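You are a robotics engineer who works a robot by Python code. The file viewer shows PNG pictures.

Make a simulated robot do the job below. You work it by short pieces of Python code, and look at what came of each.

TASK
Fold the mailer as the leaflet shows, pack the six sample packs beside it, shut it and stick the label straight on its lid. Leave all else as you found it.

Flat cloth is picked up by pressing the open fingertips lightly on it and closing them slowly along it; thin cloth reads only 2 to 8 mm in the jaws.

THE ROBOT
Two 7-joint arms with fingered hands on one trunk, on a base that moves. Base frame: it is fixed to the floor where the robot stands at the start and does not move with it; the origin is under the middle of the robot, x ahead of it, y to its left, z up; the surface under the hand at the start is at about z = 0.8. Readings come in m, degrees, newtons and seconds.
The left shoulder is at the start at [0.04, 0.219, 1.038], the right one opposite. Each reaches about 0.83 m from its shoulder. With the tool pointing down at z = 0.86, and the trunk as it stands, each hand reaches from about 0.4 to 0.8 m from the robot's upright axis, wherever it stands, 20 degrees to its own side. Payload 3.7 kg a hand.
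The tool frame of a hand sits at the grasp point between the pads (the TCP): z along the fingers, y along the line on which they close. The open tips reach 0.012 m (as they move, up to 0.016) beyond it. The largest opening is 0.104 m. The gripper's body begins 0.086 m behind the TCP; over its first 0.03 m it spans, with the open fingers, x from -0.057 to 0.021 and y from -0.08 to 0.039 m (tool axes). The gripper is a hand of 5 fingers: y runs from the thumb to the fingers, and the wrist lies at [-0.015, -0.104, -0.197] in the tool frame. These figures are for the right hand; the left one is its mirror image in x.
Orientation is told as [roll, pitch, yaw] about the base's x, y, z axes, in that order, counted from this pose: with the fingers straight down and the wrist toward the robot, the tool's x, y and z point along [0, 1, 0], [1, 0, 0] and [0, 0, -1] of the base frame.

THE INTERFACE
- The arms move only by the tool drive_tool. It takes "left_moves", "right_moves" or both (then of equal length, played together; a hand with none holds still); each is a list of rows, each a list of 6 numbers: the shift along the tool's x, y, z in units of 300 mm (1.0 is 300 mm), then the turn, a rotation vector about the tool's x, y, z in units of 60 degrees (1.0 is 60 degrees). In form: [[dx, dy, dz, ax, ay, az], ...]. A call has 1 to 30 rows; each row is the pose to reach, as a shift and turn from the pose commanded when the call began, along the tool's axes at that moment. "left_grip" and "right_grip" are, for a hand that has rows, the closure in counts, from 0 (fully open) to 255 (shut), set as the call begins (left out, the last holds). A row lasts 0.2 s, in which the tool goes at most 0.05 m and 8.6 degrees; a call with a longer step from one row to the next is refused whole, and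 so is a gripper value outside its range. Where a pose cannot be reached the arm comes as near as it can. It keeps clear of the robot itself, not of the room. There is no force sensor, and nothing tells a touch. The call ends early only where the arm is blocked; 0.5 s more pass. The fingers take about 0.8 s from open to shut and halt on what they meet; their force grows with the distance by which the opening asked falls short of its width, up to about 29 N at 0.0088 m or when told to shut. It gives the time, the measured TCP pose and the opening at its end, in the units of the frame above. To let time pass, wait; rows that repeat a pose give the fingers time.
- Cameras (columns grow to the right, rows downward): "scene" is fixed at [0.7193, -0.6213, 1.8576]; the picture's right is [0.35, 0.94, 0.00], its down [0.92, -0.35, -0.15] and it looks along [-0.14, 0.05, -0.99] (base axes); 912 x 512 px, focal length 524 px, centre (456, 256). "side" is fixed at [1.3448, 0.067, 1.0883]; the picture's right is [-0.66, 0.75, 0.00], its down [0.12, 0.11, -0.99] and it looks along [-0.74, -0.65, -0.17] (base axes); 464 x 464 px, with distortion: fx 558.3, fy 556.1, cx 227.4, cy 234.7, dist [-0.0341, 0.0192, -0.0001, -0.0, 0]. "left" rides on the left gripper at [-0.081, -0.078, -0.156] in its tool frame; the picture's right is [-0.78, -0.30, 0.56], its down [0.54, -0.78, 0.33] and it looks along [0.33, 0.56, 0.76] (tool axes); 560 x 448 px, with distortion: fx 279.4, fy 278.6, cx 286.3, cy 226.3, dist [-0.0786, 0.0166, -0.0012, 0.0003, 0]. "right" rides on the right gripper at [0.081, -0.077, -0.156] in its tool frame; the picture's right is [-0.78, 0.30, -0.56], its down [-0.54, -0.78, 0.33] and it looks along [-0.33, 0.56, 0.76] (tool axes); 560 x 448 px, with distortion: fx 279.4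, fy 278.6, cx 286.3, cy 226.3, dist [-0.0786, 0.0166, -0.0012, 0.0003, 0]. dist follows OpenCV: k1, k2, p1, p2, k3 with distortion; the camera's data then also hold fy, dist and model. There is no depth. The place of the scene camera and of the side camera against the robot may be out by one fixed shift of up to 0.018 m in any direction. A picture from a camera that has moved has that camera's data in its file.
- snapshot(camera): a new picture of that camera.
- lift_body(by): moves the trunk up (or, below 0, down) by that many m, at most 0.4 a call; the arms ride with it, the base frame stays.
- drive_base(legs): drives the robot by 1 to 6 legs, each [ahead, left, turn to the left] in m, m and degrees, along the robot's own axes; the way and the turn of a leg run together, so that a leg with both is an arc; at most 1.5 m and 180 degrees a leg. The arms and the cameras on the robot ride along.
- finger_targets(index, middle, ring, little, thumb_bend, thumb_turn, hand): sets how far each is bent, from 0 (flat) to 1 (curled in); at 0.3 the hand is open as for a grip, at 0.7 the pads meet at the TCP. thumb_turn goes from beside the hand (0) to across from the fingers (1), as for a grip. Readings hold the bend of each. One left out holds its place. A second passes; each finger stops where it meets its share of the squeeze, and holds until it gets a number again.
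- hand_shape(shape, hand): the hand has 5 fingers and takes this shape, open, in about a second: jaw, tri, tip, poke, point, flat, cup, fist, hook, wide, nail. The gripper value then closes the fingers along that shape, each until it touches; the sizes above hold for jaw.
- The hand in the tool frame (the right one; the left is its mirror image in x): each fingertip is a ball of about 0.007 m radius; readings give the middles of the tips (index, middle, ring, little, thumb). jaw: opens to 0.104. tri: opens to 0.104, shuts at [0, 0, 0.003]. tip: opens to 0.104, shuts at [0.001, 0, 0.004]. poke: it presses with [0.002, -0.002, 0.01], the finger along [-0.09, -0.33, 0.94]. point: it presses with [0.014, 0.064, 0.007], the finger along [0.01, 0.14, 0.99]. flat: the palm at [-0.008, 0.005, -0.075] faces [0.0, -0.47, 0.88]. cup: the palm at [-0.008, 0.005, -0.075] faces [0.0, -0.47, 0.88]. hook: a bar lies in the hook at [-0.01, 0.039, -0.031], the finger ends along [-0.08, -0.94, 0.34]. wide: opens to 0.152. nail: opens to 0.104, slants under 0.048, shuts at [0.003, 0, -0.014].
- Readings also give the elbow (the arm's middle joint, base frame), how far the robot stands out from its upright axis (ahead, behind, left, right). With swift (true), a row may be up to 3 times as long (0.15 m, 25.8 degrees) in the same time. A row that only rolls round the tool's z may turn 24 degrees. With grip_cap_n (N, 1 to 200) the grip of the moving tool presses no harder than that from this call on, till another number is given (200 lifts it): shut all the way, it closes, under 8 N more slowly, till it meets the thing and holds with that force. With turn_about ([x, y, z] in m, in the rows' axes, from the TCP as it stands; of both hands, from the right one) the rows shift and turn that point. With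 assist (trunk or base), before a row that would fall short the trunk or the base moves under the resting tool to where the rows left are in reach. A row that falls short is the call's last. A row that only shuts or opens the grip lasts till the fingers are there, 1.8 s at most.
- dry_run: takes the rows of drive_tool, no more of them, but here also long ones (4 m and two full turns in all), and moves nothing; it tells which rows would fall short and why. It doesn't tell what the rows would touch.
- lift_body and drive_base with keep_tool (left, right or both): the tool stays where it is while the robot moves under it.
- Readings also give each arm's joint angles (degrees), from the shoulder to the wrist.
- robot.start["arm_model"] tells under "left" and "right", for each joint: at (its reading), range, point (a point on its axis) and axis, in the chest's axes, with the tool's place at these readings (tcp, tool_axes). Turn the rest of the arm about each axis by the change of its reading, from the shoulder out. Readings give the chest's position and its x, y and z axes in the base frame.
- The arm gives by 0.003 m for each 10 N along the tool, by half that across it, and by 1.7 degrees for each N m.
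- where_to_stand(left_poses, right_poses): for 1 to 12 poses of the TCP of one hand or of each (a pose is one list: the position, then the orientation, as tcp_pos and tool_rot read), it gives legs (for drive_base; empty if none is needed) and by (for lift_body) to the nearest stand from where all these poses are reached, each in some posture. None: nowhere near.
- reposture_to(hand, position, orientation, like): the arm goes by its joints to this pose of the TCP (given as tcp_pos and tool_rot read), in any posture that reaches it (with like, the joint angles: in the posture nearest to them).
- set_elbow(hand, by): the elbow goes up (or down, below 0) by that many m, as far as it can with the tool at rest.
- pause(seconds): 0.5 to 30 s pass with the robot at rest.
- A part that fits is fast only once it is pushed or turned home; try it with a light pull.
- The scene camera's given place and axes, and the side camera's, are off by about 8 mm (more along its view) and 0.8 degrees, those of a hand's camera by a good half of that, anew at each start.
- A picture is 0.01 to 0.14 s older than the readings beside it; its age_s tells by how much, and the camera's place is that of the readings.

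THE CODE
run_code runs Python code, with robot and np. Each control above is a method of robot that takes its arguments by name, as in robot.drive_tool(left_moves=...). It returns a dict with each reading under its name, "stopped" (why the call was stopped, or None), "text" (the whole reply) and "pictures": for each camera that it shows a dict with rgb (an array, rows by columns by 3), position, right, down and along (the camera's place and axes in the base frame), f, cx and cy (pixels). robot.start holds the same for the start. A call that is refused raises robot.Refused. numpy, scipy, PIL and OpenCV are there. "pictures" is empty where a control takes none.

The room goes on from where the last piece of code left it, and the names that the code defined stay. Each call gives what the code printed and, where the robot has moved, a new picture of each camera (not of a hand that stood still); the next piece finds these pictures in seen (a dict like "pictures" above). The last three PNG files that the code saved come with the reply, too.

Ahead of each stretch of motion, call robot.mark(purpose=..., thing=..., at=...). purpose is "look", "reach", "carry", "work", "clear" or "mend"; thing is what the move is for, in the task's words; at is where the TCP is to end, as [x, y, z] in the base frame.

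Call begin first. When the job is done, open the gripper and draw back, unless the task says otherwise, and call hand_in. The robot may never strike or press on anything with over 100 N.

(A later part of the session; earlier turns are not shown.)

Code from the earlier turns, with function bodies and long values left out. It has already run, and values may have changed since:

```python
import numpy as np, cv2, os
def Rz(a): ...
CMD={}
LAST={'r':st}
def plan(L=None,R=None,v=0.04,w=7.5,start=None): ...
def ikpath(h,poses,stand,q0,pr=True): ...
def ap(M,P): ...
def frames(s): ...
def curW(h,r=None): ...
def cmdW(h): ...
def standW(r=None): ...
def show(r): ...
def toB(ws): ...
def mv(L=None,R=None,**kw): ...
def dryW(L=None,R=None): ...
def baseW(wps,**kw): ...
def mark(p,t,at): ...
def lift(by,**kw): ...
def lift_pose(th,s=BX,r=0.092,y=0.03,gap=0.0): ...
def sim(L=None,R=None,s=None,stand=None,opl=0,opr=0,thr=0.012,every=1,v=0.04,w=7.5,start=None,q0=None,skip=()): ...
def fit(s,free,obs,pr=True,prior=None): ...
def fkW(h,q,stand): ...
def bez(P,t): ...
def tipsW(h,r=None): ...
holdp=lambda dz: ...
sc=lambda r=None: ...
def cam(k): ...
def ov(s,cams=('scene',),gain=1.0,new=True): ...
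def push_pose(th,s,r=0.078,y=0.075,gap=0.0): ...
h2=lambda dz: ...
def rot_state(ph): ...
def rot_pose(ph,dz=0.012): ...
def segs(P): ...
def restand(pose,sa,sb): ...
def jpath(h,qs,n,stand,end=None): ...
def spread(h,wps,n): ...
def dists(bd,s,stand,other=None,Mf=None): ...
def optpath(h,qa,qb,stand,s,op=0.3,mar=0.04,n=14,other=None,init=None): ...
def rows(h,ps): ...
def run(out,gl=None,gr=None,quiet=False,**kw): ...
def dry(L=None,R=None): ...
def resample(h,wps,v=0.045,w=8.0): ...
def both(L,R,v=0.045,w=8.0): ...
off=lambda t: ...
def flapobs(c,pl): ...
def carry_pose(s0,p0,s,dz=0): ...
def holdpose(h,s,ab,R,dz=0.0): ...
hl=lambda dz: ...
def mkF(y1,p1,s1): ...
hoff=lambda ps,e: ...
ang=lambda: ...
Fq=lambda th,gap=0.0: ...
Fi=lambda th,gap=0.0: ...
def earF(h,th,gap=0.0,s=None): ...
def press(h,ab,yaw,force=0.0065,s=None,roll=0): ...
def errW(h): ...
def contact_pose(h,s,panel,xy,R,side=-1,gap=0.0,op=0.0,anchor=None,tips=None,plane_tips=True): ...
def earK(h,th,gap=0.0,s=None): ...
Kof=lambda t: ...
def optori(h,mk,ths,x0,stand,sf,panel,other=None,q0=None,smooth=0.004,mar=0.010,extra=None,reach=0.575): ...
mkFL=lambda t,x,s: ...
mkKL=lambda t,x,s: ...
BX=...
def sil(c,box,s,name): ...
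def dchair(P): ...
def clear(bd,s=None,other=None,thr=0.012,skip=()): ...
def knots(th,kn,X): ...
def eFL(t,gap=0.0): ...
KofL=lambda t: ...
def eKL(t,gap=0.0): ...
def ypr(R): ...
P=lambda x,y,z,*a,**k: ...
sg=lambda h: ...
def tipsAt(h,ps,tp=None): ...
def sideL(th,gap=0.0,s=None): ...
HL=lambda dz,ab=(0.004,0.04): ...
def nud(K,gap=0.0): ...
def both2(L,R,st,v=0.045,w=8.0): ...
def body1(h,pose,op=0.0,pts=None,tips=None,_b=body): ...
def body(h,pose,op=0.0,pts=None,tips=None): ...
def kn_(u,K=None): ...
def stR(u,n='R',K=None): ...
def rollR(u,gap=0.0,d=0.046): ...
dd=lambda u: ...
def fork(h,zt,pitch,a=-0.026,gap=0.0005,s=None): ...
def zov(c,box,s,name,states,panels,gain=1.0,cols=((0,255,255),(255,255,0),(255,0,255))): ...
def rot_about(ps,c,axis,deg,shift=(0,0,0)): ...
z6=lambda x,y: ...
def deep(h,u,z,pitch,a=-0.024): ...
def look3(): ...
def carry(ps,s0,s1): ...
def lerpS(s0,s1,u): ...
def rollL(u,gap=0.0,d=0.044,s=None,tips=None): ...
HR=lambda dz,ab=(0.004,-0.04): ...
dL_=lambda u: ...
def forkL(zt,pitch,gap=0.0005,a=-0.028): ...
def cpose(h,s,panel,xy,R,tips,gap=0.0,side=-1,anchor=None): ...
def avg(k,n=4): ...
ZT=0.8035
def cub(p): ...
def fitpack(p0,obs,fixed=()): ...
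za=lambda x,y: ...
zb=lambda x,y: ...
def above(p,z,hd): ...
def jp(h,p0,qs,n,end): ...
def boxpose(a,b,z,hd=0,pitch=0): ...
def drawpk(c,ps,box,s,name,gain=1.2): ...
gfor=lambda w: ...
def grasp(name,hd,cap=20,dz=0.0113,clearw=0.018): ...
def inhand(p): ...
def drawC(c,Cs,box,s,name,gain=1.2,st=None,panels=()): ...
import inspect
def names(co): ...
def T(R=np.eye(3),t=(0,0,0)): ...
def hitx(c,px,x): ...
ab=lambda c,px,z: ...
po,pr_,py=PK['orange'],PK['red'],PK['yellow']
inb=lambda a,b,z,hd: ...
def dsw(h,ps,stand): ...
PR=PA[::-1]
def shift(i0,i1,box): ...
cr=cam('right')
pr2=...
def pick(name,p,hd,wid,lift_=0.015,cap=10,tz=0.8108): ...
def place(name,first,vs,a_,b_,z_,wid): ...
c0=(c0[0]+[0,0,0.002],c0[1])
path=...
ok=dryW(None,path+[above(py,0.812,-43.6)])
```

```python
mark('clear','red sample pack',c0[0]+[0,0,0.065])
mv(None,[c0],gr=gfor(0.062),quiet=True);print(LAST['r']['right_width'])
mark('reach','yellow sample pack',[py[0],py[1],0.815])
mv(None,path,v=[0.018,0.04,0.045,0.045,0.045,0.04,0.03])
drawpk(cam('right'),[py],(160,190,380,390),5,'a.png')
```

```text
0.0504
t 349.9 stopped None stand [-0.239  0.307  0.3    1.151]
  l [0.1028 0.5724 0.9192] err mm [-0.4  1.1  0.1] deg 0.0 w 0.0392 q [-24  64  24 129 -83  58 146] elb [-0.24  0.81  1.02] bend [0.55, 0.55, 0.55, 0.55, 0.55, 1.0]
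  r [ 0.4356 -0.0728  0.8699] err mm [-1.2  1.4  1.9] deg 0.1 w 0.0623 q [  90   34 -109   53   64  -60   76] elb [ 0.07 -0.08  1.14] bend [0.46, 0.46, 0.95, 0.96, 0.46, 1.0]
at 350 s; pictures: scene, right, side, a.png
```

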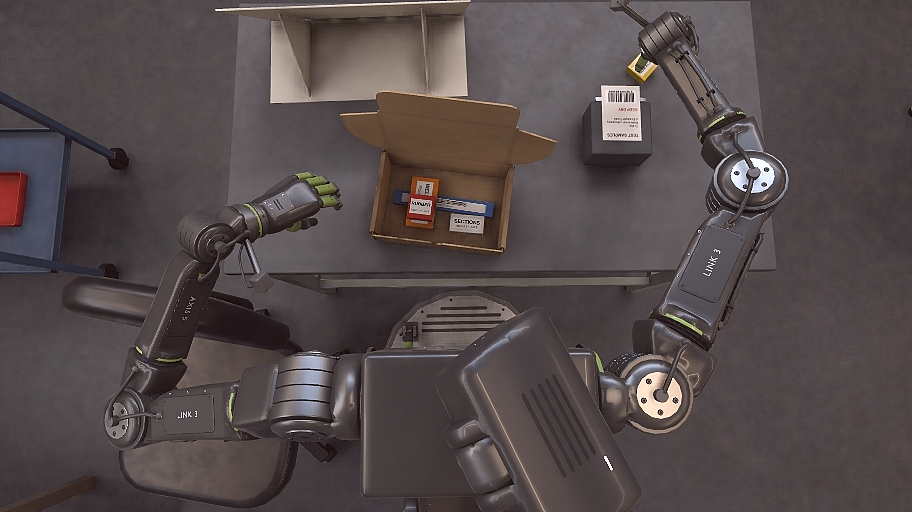

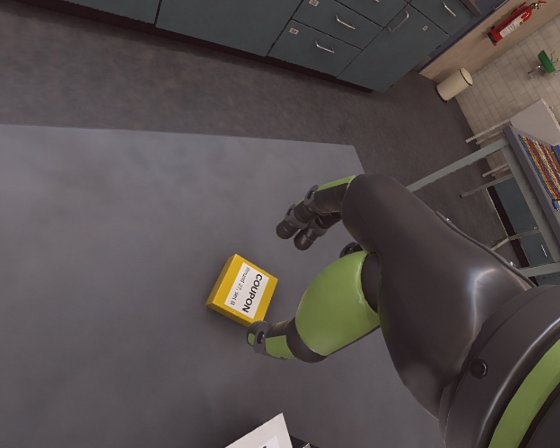

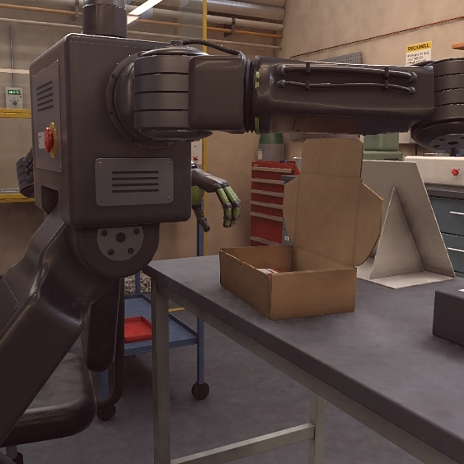

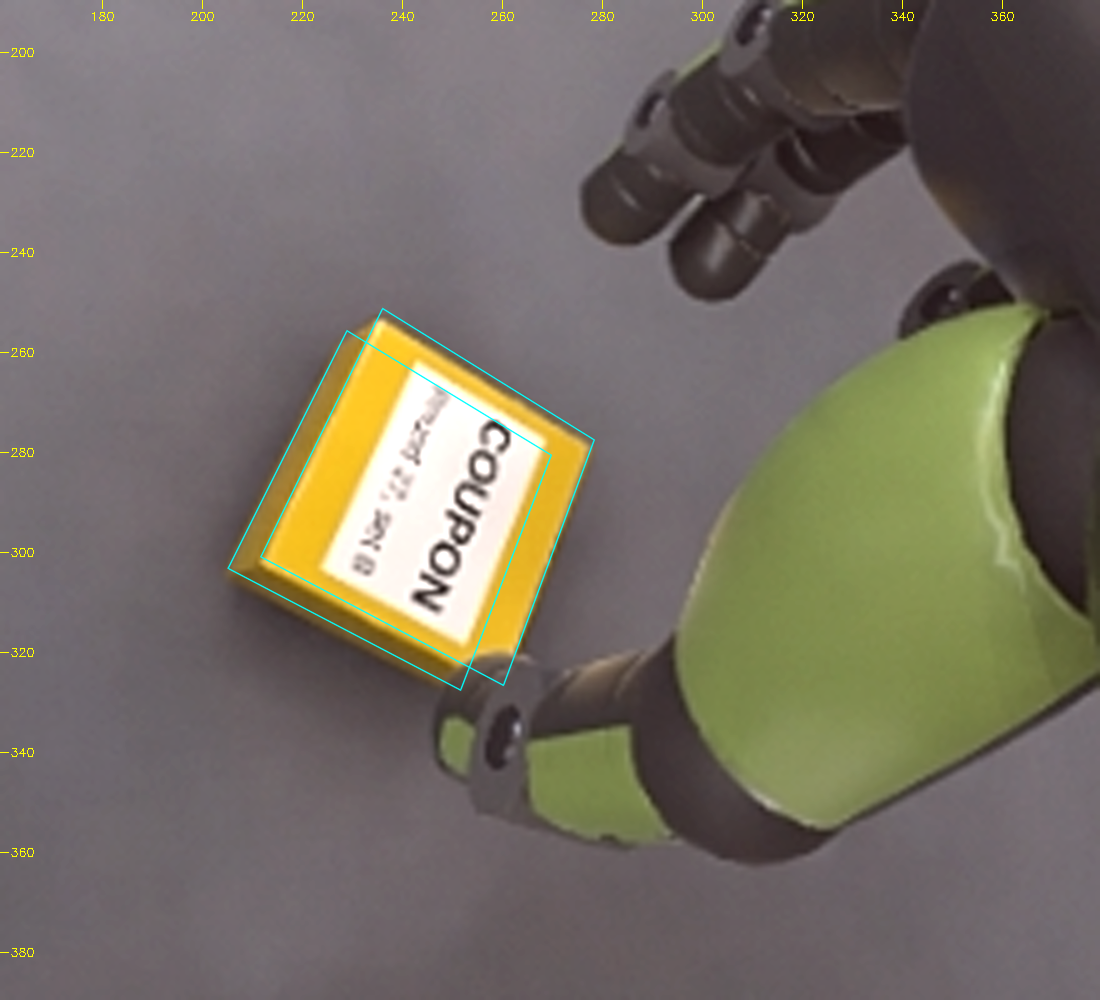

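```python
py2=py[:6].copy();py2[:2]+=[-0.0007,0.0007]
z0=pick('yellow',py2,-43.6,0.047,tz=0.8112)
```

```text
[[0.4692, -0.0903, 0.8125], [0.4555, -0.1026, 0.8128], [0.407, -0.0445, 0.8137]] [-0.0012  0.0034  0.003 ]
0.0409 [[0.46, -0.0843, 0.8127], [0.4486, -0.0966, 0.8117], [0.4139, -0.0515, 0.8132]] [ 0.4346 -0.0712  0.8162]
t 354.9 stopped None stand [-0.239  0.307  0.3    1.151]
  l [0.1038 0.5719 0.9201] err mm [0.6 0.7 1. ] deg 0.0 w 0.0392 q [-24  64  24 129 -83  58 146] elb [-0.24  0.81  1.02] bend [0.55, 0.55, 0.55, 0.55, 0.55, 1.0]
  r [ 0.4356 -0.0726  0.8292] err mm [-0.4  1.5  0.8] deg 0.2 w 0.0406 q [  84   33 -108   49   62  -57   77] elb [ 0.08 -0.07  1.12] bend [0.54, 0.55, 1.0, 1.0, 0.54, 1.0]
[[0.4614, -0.0845, 0.8255], [0.4496, -0.0981, 0.8247], [0.4149, -0.0529, 0.8262]]
at 355 s; pictures: scene, right, side, a.png
```

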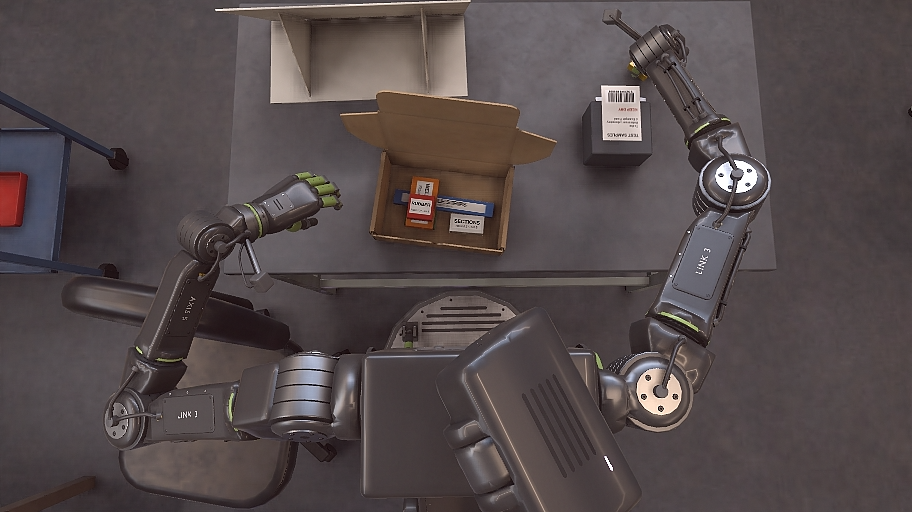

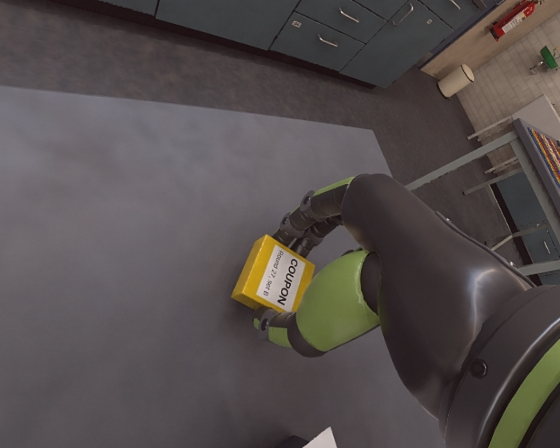

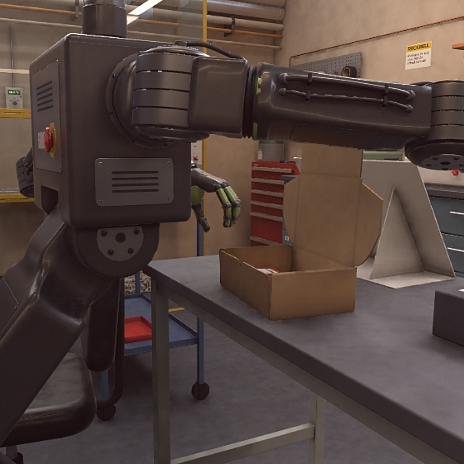

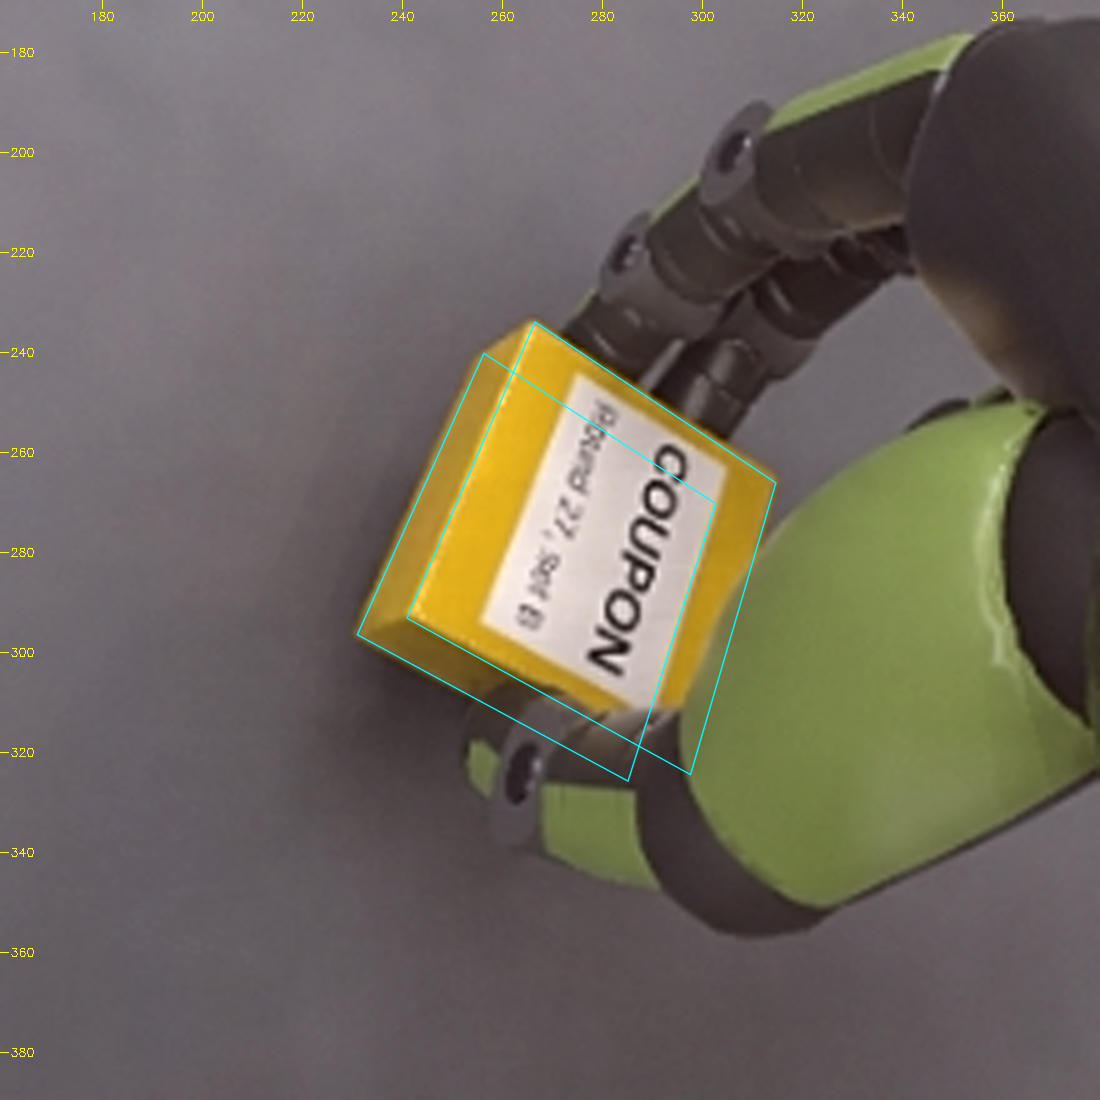

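```python
place('yellow',[P(0.437,-0.074,0.865,-38),P(0.41,-0.066,0.905,-24),P(0.35,-0.04,0.918,-2)],[0.015,0.028,0.035],-0.025,-0.051,0.8388,0.047)
```

```text
DRY: every row is in reach
0 r [ 0.437 -0.074  0.865] [  87   37 -106   54   63  -57   70] 
3 r [ 0.39  -0.057  0.909] [  91   52 -101   77   64  -55   53] 
6 r [ 0.33  -0.028  0.918] [ 91  63 -98  93  71 -50  33] 
9 r [0.27  0.01  0.916] [ 88  69 -95 103  82 -47  10] 
12 r [0.21  0.047 0.915] [ 85  73 -92 111  95 -48 -15] 
15 r [0.146 0.094 0.914] [ 83  74 -90 120 102 -51 -29] 
18 r [0.102 0.19  0.912] [ 82  61 -90 128  93 -51 -17] 
21 r [0.098 0.282 0.907] [ 81  43 -91 126  80 -51   2] 
23 r [0.104 0.305 0.848] [ 74  38 -94 120  70 -48   3] 
[-0.0012  0.0027  0.0025] 0.0391
t 363.6 stopped None stand [-0.24   0.308  0.3    1.155]
  l [0.103  0.5731 0.9191] err mm [-0.2  1.9  0. ] deg 0.1 w 0.0392 q [-24  64  23 129 -83  58 146] elb [-0.24  0.81  1.02] bend [0.55, 0.55, 0.55, 0.55, 0.55, 1.0]
  r [0.1051 0.3078 0.8404] err mm [0.3 3.3 4.1] deg 0.4 w 0.0404 q [  85   35 -108  119   70  -37    8] elb [ 0.07 -0.08  1.12] bend [0.55, 0.55, 1.0, 1.0, 0.55, 1.0]
[[0.0996, 0.3356, 0.8367], [0.1181, 0.3331, 0.8363], [0.1009, 0.279, 0.8375]]
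at 364 s; pictures: scene, right, side
```

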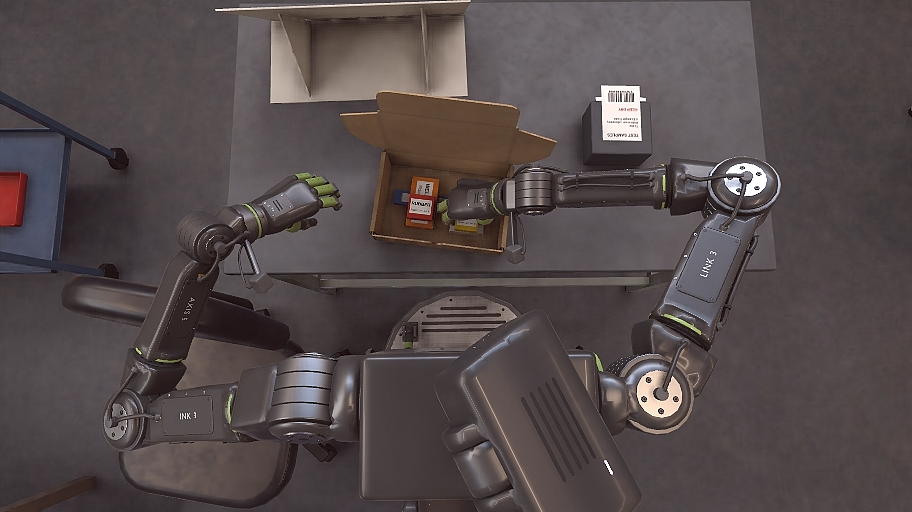

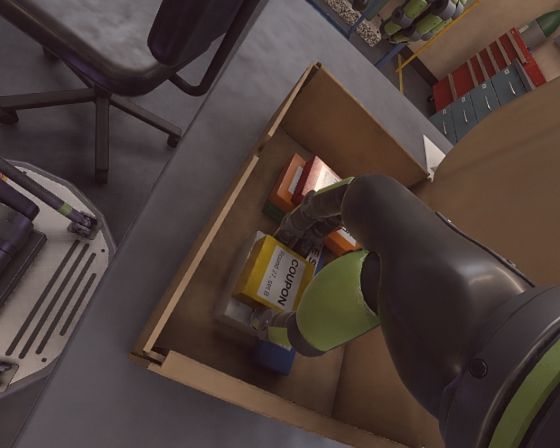

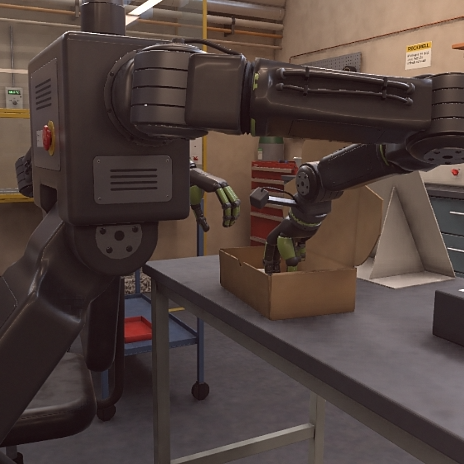

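```python
def flapR(h,psi,p,s=None):
    s=s or BX;g_=1 if h=='right' else -1;ps,pp=np.radians([psi,p])
    z=np.array([np.cos(ps)*np.cos(pp),g_*np.sin(ps)*np.cos(pp),-np.sin(pp)]);y=np.array([np.sin(ps),-g_*np.cos(ps),0])
    return Rz(s['yaw'])@np.c_[np.cross(y,z),y,z]
def flappose(h,th,lid,psi,p=10,u=0.112,s_=0.056,back=0.0,inw=0.0,s=None):
    s=dict(s or BX);k='dR' if h=='right' else 'dL';s.update({k:th,'lid':lid});g_=1 if h=='right' else -1
    c_=ap(frames(s)[k],[s_,g_*u,0])[0]+Rz(s['yaw'])@[0,g_*inw,0];R_=flapR(h,psi,p,s)
    return (c_-R_@[0,0,0.0035+back],R_)
TRI=np.array([[0.008,0.008,0.004],[-0.008,0.008,0.004],[-0.025,-0.004,-0.062],[-0.037,-0.006,-0.068],[0,-0.008,0.003]])
def tritips(h,w):
    t_=TRI.copy();t_[:2,1]+=w/2;t_[4,1]-=w/2;return t_*sg(h)
seq=[(0,0,68),(20,0,60),(40,0,52),(60,0,44),(80,0,37),(98,0,32),(98,20,32),(98,40,32),(98,58,32)]
qn={h:np.array(LAST['r'][h+'_joint angles']) for h in CMD}
def runseq(stand,q0,p=10,pr=True):
    q=dict(q0)
    for th,lid,psi in seq:
        s=dict(BX,dL=th,dR=th,lid=lid);bd={};o=[]
        for h in('left','right'):
            ps=flappose(h,th,lid,psi,p)
            for _ in range(2): (q[h],er,pt),=ikpath(h,[ps],stand,q[h],False)
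            bd[h]=body(h,ps,0,pt,tritips(h,0.002));o.append((h,ps,er,pt))
        print(th,lid,' | '.join('%s %s%s elb%s %s'%(ps[0].round(3),q[h].round().astype(int),' ERR%.3f'%er if er>0.002 else '',pt[3].round(2),clear(bd[h],s,bd['left' if h=='right' else 'right'],0.012,skip=('dL','dR'))) for h,ps,er,pt in o))
    return q
for stand in ((-0.43,0.35,0.3,1.155),(-0.43,0.37,-5,1.155)):
    print(stand);runseq(stand,dict(left=np.array([20,40,20,90,-20,10,60.]),right=np.array([20,40,-20,90,20,-10,-60.])))
```

```text
(-0.43, 0.35, 0.3, 1.155)
0 0 [0.249 0.516 0.995] [ 50  37 -43  70 112 -25  26] elb[-0.18  0.75  1.  ]  CHAIR/fore:37 | [0.2   0.167 0.995] [ 25   1  15  98  44 -55  42] elb[-0.24  0.12  0.88] 
20 0 [0.229 0.515 0.996] [ 74  50 -92  84 111   8  55] elb[-0.18  0.8   1.1 ]  | [0.181 0.174 0.996] [ 19  -1  11 107  30 -51  55] elb[-0.27  0.14  0.86] 
40 0 [0.211 0.508 0.997] [  89   50 -115   96  143   29   35] elb[-0.17  0.8   1.14]  | [0.165 0.186 0.997] [ 14  -4   5 114  13 -47  69] elb[-0.29  0.15  0.85] 
60 0 [0.196 0.495 0.998] [  91   48 -118  104  157   44   24] elb[-0.17  0.79  1.15]  | [0.154 0.203 0.998] [ 11  -6  -3 117  -9 -46  86] elb[-0.31  0.17  0.85] 
80 0 [0.186 0.477 0.998] [ 72  47 -94 108 160  55   3] ERR0.018 elb[-0.17  0.79  1.08]  | [0.15  0.222 0.998] [ 11  -7 -12 116 -30 -49 103] elb[-0.31  0.18  0.85] 
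98 0 [0.183 0.46  0.998] [ 35  30 -45 109 160  56 -37] ERR0.010 elb[-0.22  0.72  0.93]  | [0.152 0.24  0.998] [ 13  -6 -19 113 -43 -55 115] elb[-0.3   0.17  0.85] 
98 20 [0.148 0.465 0.974] [ 32  36 -51 114 157  58 -28] elb[-0.24  0.74  0.94]  | [0.116 0.245 0.974] [  6  -4 -23 118 -47 -55 121] elb[-0.34  0.16  0.84] 
98 40 [0.122 0.468 0.94 ] [ 27  38 -53 116 150  57 -22] elb[-0.26  0.75  0.93]  | [0.091 0.248 0.94 ] [ -1  -3 -25 118 -54 -51 127] elb[-0.38  0.16  0.84] 
98 58 [0.11  0.47  0.902] [ 22  37 -54 113 142  54 -17] elb[-0.28  0.75  0.92] eFL/tip:7 sL/tip:4 sL/fing:7 rL/tip:4 rL/fing:7 iL/tip:4 iL/fing:12 | [0.079 0.25  0.902] [ -6  -4 -24 114 -60 -45 134] elb[-0.4   0.16  0.84] eFR/tip:7 sR/tip:4 sR/fing:7 rR/tip:4 rR/fing:7 iR/tip:4 iR/fing:12
(-0.43, 0.37, -5, 1.155)
0 0 [0.249 0.516 0.995] [  84   52 -107   77   63   16  110] elb[-0.14  0.8   1.13]  | [0.2   0.167 0.995] [ 29   0  11  92  47 -54  40] elb[-0.24  0.13  0.89] 
20 0 [0.229 0.515 0.996] [  78   57 -100   91  125   15   44] elb[-0.16  0.82  1.11]  | [0.181 0.174 0.996] [ 22  -1   7 102  33 -49  53] elb[-0.27  0.14  0.87] 
40 0 [0.211 0.508 0.997] [  90   56 -116  101  147   33   30] elb[-0.16  0.82  1.15]  | [0.165 0.186 0.997] [ 17  -4   2 109  16 -46  67] elb[-0.29  0.16  0.86] 
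60 0 [0.196 0.495 0.998] [  89   53 -115  109  159   49   20] elb[-0.15  0.81  1.14]  | [0.154 0.203 0.998] [ 14  -6  -5 113  -5 -45  84] elb[-0.31  0.18  0.86] 
80 0 [0.186 0.477 0.998] [ 58  50 -77 112 160  58  -7] ERR0.017 elb[-0.17  0.8   1.04]  | [0.15  0.222 0.998] [ 13  -7 -14 113 -26 -48 101] elb[-0.31  0.19  0.85] 
98 0 [0.183 0.46  0.998] [ 27  28 -36 113 160  58 -42] elb[-0.21  0.71  0.91]  | [0.152 0.24  0.998] [ 15  -7 -21 110 -39 -53 114] elb[-0.31  0.18  0.86] 
98 20 [0.148 0.465 0.974] [ 23  33 -41 118 155  60 -34] elb[-0.24  0.74  0.91]  | [0.116 0.245 0.974] [  8  -4 -25 115 -43 -53 119] elb[-0.34  0.17  0.85] 
98 40 [0.122 0.468 0.94 ] [ 18  36 -44 119 147  58 -27] elb[-0.26  0.75  0.91]  | [0.091 0.248 0.94 ] [  1  -3 -26 116 -49 -48 125] elb[-0.38  0.17  0.84] 
98 58 [0.11  0.47  0.902] [ 13  35 -44 116 140  55 -22] elb[-0.28  0.75  0.9 ] eFL/tip:7 sL/tip:4 sL/fing:7 rL/tip:4 rL/fing:7 iL/tip:4 iL/fing:12 | [0.079 0.25  0.902] [ -4  -3 -25 112 -56 -42 131] elb[-0.41  0.18  0.84] eFR/tip:7 sR/tip:4 sR/fing:7 rR/tip:4 rR/fing:7 iR/tip:4 iR/fing:12
at 364 s; pictures: none, as the robot has not moved
```

```python
def pathq(h,poses,stand,q0):
    o=plan(**{('L' if h=='left' else 'R'):poses[1:]},start={h:poses[0]})[h];q=q0;mx=0
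    for ps in o:
        (q,er,pt),=ikpath(h,[ps],stand,q,False);mx=max(mx,er)
    return q,mx
dback=np.array([-0.19,0.04,0]);stand=(-0.43,0.348,0.3,1.155)
for p0,p1 in ((45,15),(30,10),(60,25)):
    print('p',p0,p1)
    q=dict(qn)
    q['right'],er=pathq('right',[cmdW('right'),P(0.10,0.28,0.92,82),P(0.12,0.08,0.97,75,20)],standW(),q['right'])
    q['right'],er=pathq('right',[P(0.12-0.19,0.12,0.97,75,20),flappose('right',0,0,68,p0,back=0.05)],stand,q['right']);print(q['right'].round(),er)
    q['left'],er=pathq('left',[(cmdW('left')[0]+dback,cmdW('left')[1]),flappose('left',0,0,68,p0,back=0.05)],stand,q['left']);print(q['left'].round(),er)
    for th,lid,psi in seq:
        s=dict(BX,dL=th,dR=th,lid=lid);bd={};o=[];p=p0+(p1-p0)*lid/58
        for h in('left','right'):
            ps=flappose(h,th,lid,psi,p)
            for _ in range(2): (q[h],er,pt),=ikpath(h,[ps],stand,q[h],False)
            bd[h]=body(h,ps,0,pt,tritips(h,0.002));o.append((h,ps,er,pt))
        print(th,lid,' | '.join('%s%s elb%s %s'%(q[h].round().astype(int),' ERR%.3f'%er if er>0.002 else '',pt[3].round(2),clear(bd[h],s,bd['left' if h=='right' else 'right'],0.008,skip=('dL','dR','eFL','eFR','rL','rR','iL','iR'))) for h,ps,er,pt in o))
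```

```text
p 45 15
[ 85.  59. -83. 103.  53. -48. 103.] 0.00016323955452098198
[-56. 143.  26.  77.  17.  12. 168.] 0.04485513409066697
0 0 [-62 143  30  77  25   6 160] ERR0.073 elb[-0.16  0.75  1.26]  | [ 81  53 -83  99  46 -47 108] elb[-0.18 -0.11  1.13] 
20 0 [-62 143  40  87  56 -12 126] ERR0.017 elb[-0.15  0.75  1.26]  | [ 78  52 -80 107  36 -59 121] elb[-0.18 -0.11  1.12] 
40 0 [-62 143  43  96  41 -26 146] elb[-0.15  0.75  1.26]  | [ 74  48 -76 112  30 -73 129] elb[-0.17 -0.09  1.1 ] 
60 0 [-62 143  47 102  39 -41 155] ERR0.015 elb[-0.15  0.75  1.27]  | [ 71  41 -72 113  25 -88 135] elb[-0.15 -0.06  1.08] 
80 0 [-62 143  51 105  40 -53 161] ERR0.050 elb[-0.15  0.75  1.27]  | [ 70  34 -71 112  20 -99 139] elb[-0.13 -0.03  1.07] 
98 0 [-62 143  54 106  41 -61 165] ERR0.088 elb[-0.15  0.75  1.27]  | [  69   27  -70  108   18 -105  142] elb[-0.11  0.    1.06] 
98 20 [-62 143  56 118  22 -71 168] ERR0.126 elb[-0.15  0.75  1.27]  | [  43   22  -53  118  -12 -103  132] elb[-0.18  0.03  0.94] 
98 40 [-62 142  55 128   3 -88 168] ERR0.237 elb[-0.16  0.75  1.27]  | [ 25  21 -50 121 -32 -90 136] elb[-0.25  0.03  0.89] 
98 58 [ -62  143   53  134  -13 -108  168] ERR0.348 elb[-0.15  0.75  1.27] sL/tip:5 | [  9  16 -43 116 -49 -71 144] elb[-0.33  0.06  0.85] sR/tip:5
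p 30 10
[ 68.  64. -72. 105.  42. -32. 113.] 0.0002995557810862129
[-62. 143.  27.  76.  62.  21. 127.] 0.009715704201567803
0 0 [-62 143  31  76  76  18 114] ERR0.077 elb[-0.16  0.75  1.26]  | [ 64  55 -69 101  35 -34 117] elb[-0.21 -0.12  1.08] 
20 0 [-62 143  31  88 131  15  60] ERR0.027 elb[-0.16  0.75  1.26]  | [ 56  53 -60 109  22 -49 127] elb[-0.21 -0.11  1.05] 
40 0 [-59 143  27  98 160  26  37] ERR0.030 elb[-0.16  0.75  1.27]  | [ 50  47 -54 115  13 -65 131] elb[-0.21 -0.09  1.02] 
60 0 [-56 143  24 106 160  39  34] ERR0.056 elb[-0.17  0.75  1.28]  | [ 46  38 -50 118   4 -80 132] elb[-0.19 -0.05  0.99] 
80 0 [-62 143  38 113 160  55  16] ERR0.124 elb[-0.15  0.75  1.26]  | [ 43  28 -48 117  -6 -91 130] elb[-0.18 -0.01  0.96] 
98 0 [-62 143  50 121 160  72   8] ERR0.237 elb[-0.15  0.75  1.27]  | [ 41  19 -46 114 -16 -96 127] elb[-0.18  0.04  0.94] 
98 20 [-62 143  42 123 160  76  22] ERR0.189 elb[-0.15  0.75  1.26]  | [ 28  17 -44 120 -29 -89 130] elb[-0.23  0.05  0.89] 
98 40 [-62 143  34 124 160  85  36] ERR0.191 elb[-0.16  0.75  1.26]  | [ 14  15 -42 120 -43 -76 136] elb[-0.3   0.06  0.86] 
98 58 [-62 143  27 123 160  97  49] ERR0.249 elb[-0.16  0.75  1.26] sL/tip:4 sL/fing:7 | [  1   8 -34 114 -58 -58 144] elb[-0.37  0.1   0.84] sR/tip:4 sR/fing:7
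p 60 25
[ 92.  50. -84.  97.  59. -65.  94.] 0.00012890425693015372
[-48. 143.  11.  81.  22.  10. 168.] 0.15228344841068456
0 0 [-54 143  15  82  25   4 168] ERR0.168 elb[-0.17  0.76  1.29]  | [ 87  46 -85  95  53 -62  98] elb[-0.15 -0.08  1.15] 
20 0 [-62 143  49  84  78 -31  96] ERR0.045 elb[-0.15  0.75  1.27]  | [ 87  45 -85 101  47 -71 110] elb[-0.15 -0.08  1.15] 
40 0 [-62 143  52  91  65 -41 115] ERR0.037 elb[-0.15  0.75  1.27]  | [ 87  42 -85 104  44 -82 121] elb[-0.14 -0.07  1.15] 
60 0 [-62 143  55  96  60 -52 128] ERR0.052 elb[-0.15  0.75  1.27]  | [ 88  37 -86 105  43 -91 131] elb[-0.12 -0.04  1.15] 
80 0 [-62 143  58  98  59 -61 137] ERR0.083 elb[-0.15  0.75  1.27]  | [ 90  31 -89 102  45 -98 140] elb[-0.11 -0.01  1.16] 
98 0 [-62 143  60  99  59 -68 143] ERR0.116 elb[-0.15  0.75  1.27]  | [  93   25  -92   98   47 -101  146] elb[-0.09  0.02  1.17] 
98 20 [-62 143  52 113  40 -65 168] ERR0.076 elb[-0.15  0.75  1.27]  | [  73   29  -79  113   23 -109  150] elb[-0.11 -0.    1.08] 
98 40 [-62 143  54 123  18 -77 168] ERR0.159 elb[-0.15  0.75  1.27]  | [  34   21  -52  121  -19 -102  130] elb[-0.21  0.03  0.91] 
98 58 [-62 143  53 130  -1 -94 168] ERR0.279 elb[-0.15  0.75  1.27] sL/tip:7 | [ 19  20 -49 119 -37 -85 137] elb[-0.28  0.04  0.87] sR/tip:7
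at 364 s; pictures: none, as the robot has not moved
```

```python
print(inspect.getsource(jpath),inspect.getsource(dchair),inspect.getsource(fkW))
stand=(-0.42,0.307,0.3,1.155);p0,p1=30,12
qL=dict(qn)
for dx in np.linspace(0,-0.18,5): 
    (qL['left'],er,pt),=ikpath('left',[cmdW('left')],(-0.24+dx,0.307,0.3,1.155),qL['left'],False)
print(qL['left'].round(),pt[3].round(2),clear(body('left',cmdW('left'),0.04,pt),BX,None,0.03))
for q0l in ([64,40,-69,80,35,-34,100.],[30,30,-30,80,30,-45,70.]):
    q=dict(left=np.array(q0l),right=np.array([64,55,-69,101,35,-34,117.]))
    for th,lid,psi in seq:
        s=dict(BX,dL=th,dR=th,lid=lid);bd={};o=[];p=p0+(p1-p0)*lid/58
        for h in('left','right'):
            ps=flappose(h,th,lid,psi,p)
            for _ in range(2): (q[h],er,pt),=ikpath(h,[ps],stand,q[h],False)
            bd[h]=body(h,ps,0,pt,tritips(h,0.002));o.append((h,ps,er,pt))
        print(th,lid,' | '.join('%s%s elb%s %s'%(q[h].round().astype(int),' ERR%.3f'%er if er>0.002 else '',pt[3].round(2),clear(bd[h],s,bd['left' if h=='right' else 'right'],0.008,skip=('dL','dR','eFL','eFR','rL','rR','iL','iR'))) for h,ps,er,pt in o))
```

```text
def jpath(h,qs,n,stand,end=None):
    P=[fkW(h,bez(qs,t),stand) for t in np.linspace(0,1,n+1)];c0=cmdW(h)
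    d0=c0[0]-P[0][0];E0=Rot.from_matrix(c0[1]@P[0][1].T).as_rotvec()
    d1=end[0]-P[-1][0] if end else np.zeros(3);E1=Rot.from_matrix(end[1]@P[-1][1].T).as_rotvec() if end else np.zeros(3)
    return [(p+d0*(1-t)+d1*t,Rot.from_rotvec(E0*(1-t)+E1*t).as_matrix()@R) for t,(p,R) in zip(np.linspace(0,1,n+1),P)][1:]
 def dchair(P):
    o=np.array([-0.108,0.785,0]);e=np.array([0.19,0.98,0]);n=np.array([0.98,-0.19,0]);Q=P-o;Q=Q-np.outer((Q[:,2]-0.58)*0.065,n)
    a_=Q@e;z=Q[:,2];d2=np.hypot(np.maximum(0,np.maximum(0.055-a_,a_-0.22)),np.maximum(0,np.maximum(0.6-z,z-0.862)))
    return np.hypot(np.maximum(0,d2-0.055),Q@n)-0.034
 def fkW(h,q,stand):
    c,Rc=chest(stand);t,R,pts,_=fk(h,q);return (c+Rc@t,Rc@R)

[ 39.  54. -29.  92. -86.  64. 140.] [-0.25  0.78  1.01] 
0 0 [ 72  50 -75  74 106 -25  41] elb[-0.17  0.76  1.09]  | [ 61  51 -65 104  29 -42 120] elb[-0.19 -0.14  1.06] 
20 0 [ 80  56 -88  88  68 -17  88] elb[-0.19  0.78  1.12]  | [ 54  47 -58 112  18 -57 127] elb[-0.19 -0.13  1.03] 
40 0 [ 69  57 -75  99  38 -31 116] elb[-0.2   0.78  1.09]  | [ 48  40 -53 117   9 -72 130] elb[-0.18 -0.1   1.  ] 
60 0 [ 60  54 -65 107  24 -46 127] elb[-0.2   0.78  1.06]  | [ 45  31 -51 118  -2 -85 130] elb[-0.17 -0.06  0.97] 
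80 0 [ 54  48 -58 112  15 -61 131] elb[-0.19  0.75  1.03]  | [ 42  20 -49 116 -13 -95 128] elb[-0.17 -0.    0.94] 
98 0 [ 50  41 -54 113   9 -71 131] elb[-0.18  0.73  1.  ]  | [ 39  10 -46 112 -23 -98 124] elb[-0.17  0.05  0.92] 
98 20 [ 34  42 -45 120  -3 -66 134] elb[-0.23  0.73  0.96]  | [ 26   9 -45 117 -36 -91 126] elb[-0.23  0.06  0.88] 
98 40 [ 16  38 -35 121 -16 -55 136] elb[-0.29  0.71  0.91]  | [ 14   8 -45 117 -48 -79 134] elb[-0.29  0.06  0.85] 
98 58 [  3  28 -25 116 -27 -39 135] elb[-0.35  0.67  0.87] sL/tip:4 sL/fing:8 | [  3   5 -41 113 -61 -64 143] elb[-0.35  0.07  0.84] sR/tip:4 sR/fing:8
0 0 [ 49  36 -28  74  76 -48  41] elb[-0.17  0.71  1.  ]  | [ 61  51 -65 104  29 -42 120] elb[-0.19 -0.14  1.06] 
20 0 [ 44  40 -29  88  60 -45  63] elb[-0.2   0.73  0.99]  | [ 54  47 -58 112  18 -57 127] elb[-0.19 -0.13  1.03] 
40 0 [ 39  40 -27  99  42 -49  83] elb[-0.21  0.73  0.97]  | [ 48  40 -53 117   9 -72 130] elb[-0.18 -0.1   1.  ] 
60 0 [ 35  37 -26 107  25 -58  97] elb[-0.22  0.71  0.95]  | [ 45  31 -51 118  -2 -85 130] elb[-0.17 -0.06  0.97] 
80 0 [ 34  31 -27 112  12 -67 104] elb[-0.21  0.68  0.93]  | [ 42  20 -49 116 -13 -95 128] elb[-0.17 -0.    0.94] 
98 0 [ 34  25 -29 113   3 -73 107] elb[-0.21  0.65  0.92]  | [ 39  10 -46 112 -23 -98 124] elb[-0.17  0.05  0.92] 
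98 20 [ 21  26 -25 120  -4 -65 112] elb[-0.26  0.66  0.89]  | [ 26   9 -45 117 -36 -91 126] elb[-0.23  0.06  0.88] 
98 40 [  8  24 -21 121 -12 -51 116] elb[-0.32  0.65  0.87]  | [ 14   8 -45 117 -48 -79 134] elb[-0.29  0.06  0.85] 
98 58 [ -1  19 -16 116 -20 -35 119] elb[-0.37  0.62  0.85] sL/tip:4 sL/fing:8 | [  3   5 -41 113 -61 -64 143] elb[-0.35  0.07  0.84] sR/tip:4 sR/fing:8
at 364 s; pictures: none, as the robot has not moved
```

```python
c0=cmdW('right');c0=(c0[0]+[0,0,0.0015],c0[1])
path=[(c0[0]+[0,0,0.025],c0[1]),boxpose(-0.025,-0.056,0.91,90),P(0.10,0.19,0.94,80),P(0.125,0.09,0.965,74)]
assert dryW(None,path);sim(None,path,s=BX,every=2,opr=0.06,thr=0.015)
mark('clear','yellow sample pack',path[-1][0])
mv(None,[c0],gr=gfor(0.059),quiet=True);print(LAST['r']['right_width'])
mv(None,path,v=[0.015,0.035,0.045,0.045],quiet=True)
mark('reach','dust flaps of the lid',flappose('right',0,0,68,30)[0])
baseW([(-0.425,0.335,0.3)],keep_tool='both')
```

```text
DRY: every row is in reach
0 r [0.105 0.305 0.863] [  87   37 -106  121   74  -39    7] 
2 r [0.103 0.302 0.91 ] [  91   38 -102  124   81  -43    6] 
4 r [0.101 0.227 0.93 ] [  93   54 -100  129   91  -46   -8] 
6 r [0.108 0.157 0.948] [ 93  67 -96 128 102 -52 -22] 
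8 r [0.125 0.09  0.965] [ 94  77 -93 123 110 -58 -33] 
0.0514
legs [[-0.183, 0.031, 0.0]]
t 371.6 stopped None stand [-0.422  0.337 -0.1    1.151]
  l [0.1037 0.5707 0.9192] err mm [0. 0. 0.] deg 0.0 w 0.0392 q [ 38  49 -25  95 -93  66 145] elb [-0.24  0.79  0.99] bend [0.55, 0.55, 0.55, 0.55, 0.55, 1.0]
  r [0.1251 0.0921 0.9659] err mm [0. 0. 0.] deg 0.0 w 0.0596 q [ 95  50 -96  75 124 -66 -57] elb [-0.17 -0.11  1.17] bend [0.47, 0.47, 0.95, 0.96, 0.47, 1.0]
base uv [ 1.1968 -0.3384  0.    ] 179.9
at 372 s; pictures: scene, right, side
```

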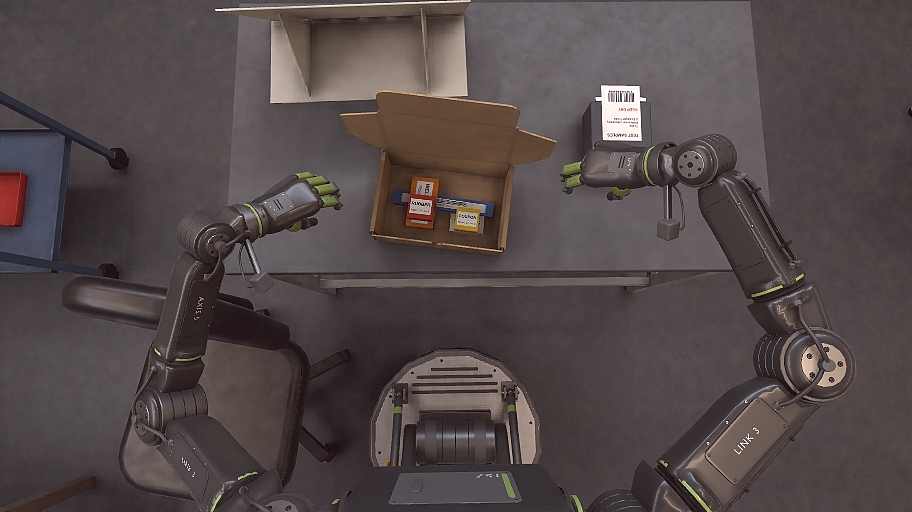

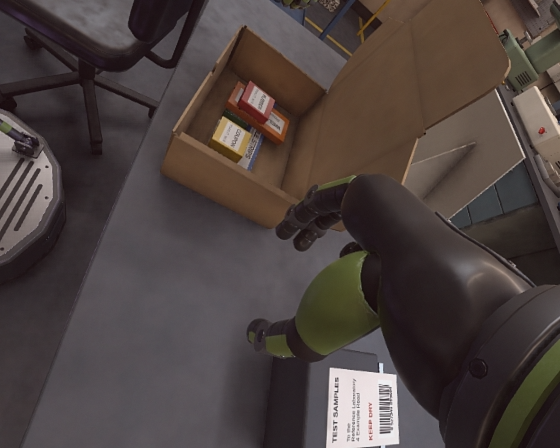

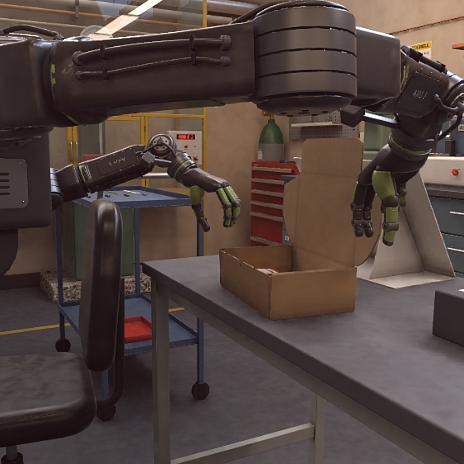

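```python
pn=['F','lid','tuck','dL','dR','sL','sR','K']
cs=cam('scene');cd=cam('side');cr=cam('right');cl=cam('left')
zov(cs,(330,80,570,265),5,'a.png',[BX],pn,1.3);zov(cd,(210,125,400,330),5,'b.png',[BX],pn,1.3);zov(cl,(70,0,480,270),3,'c.png',[BX],pn,1.3)
```

```text
at 372 s; pictures: a.png, b.png, c.png
```

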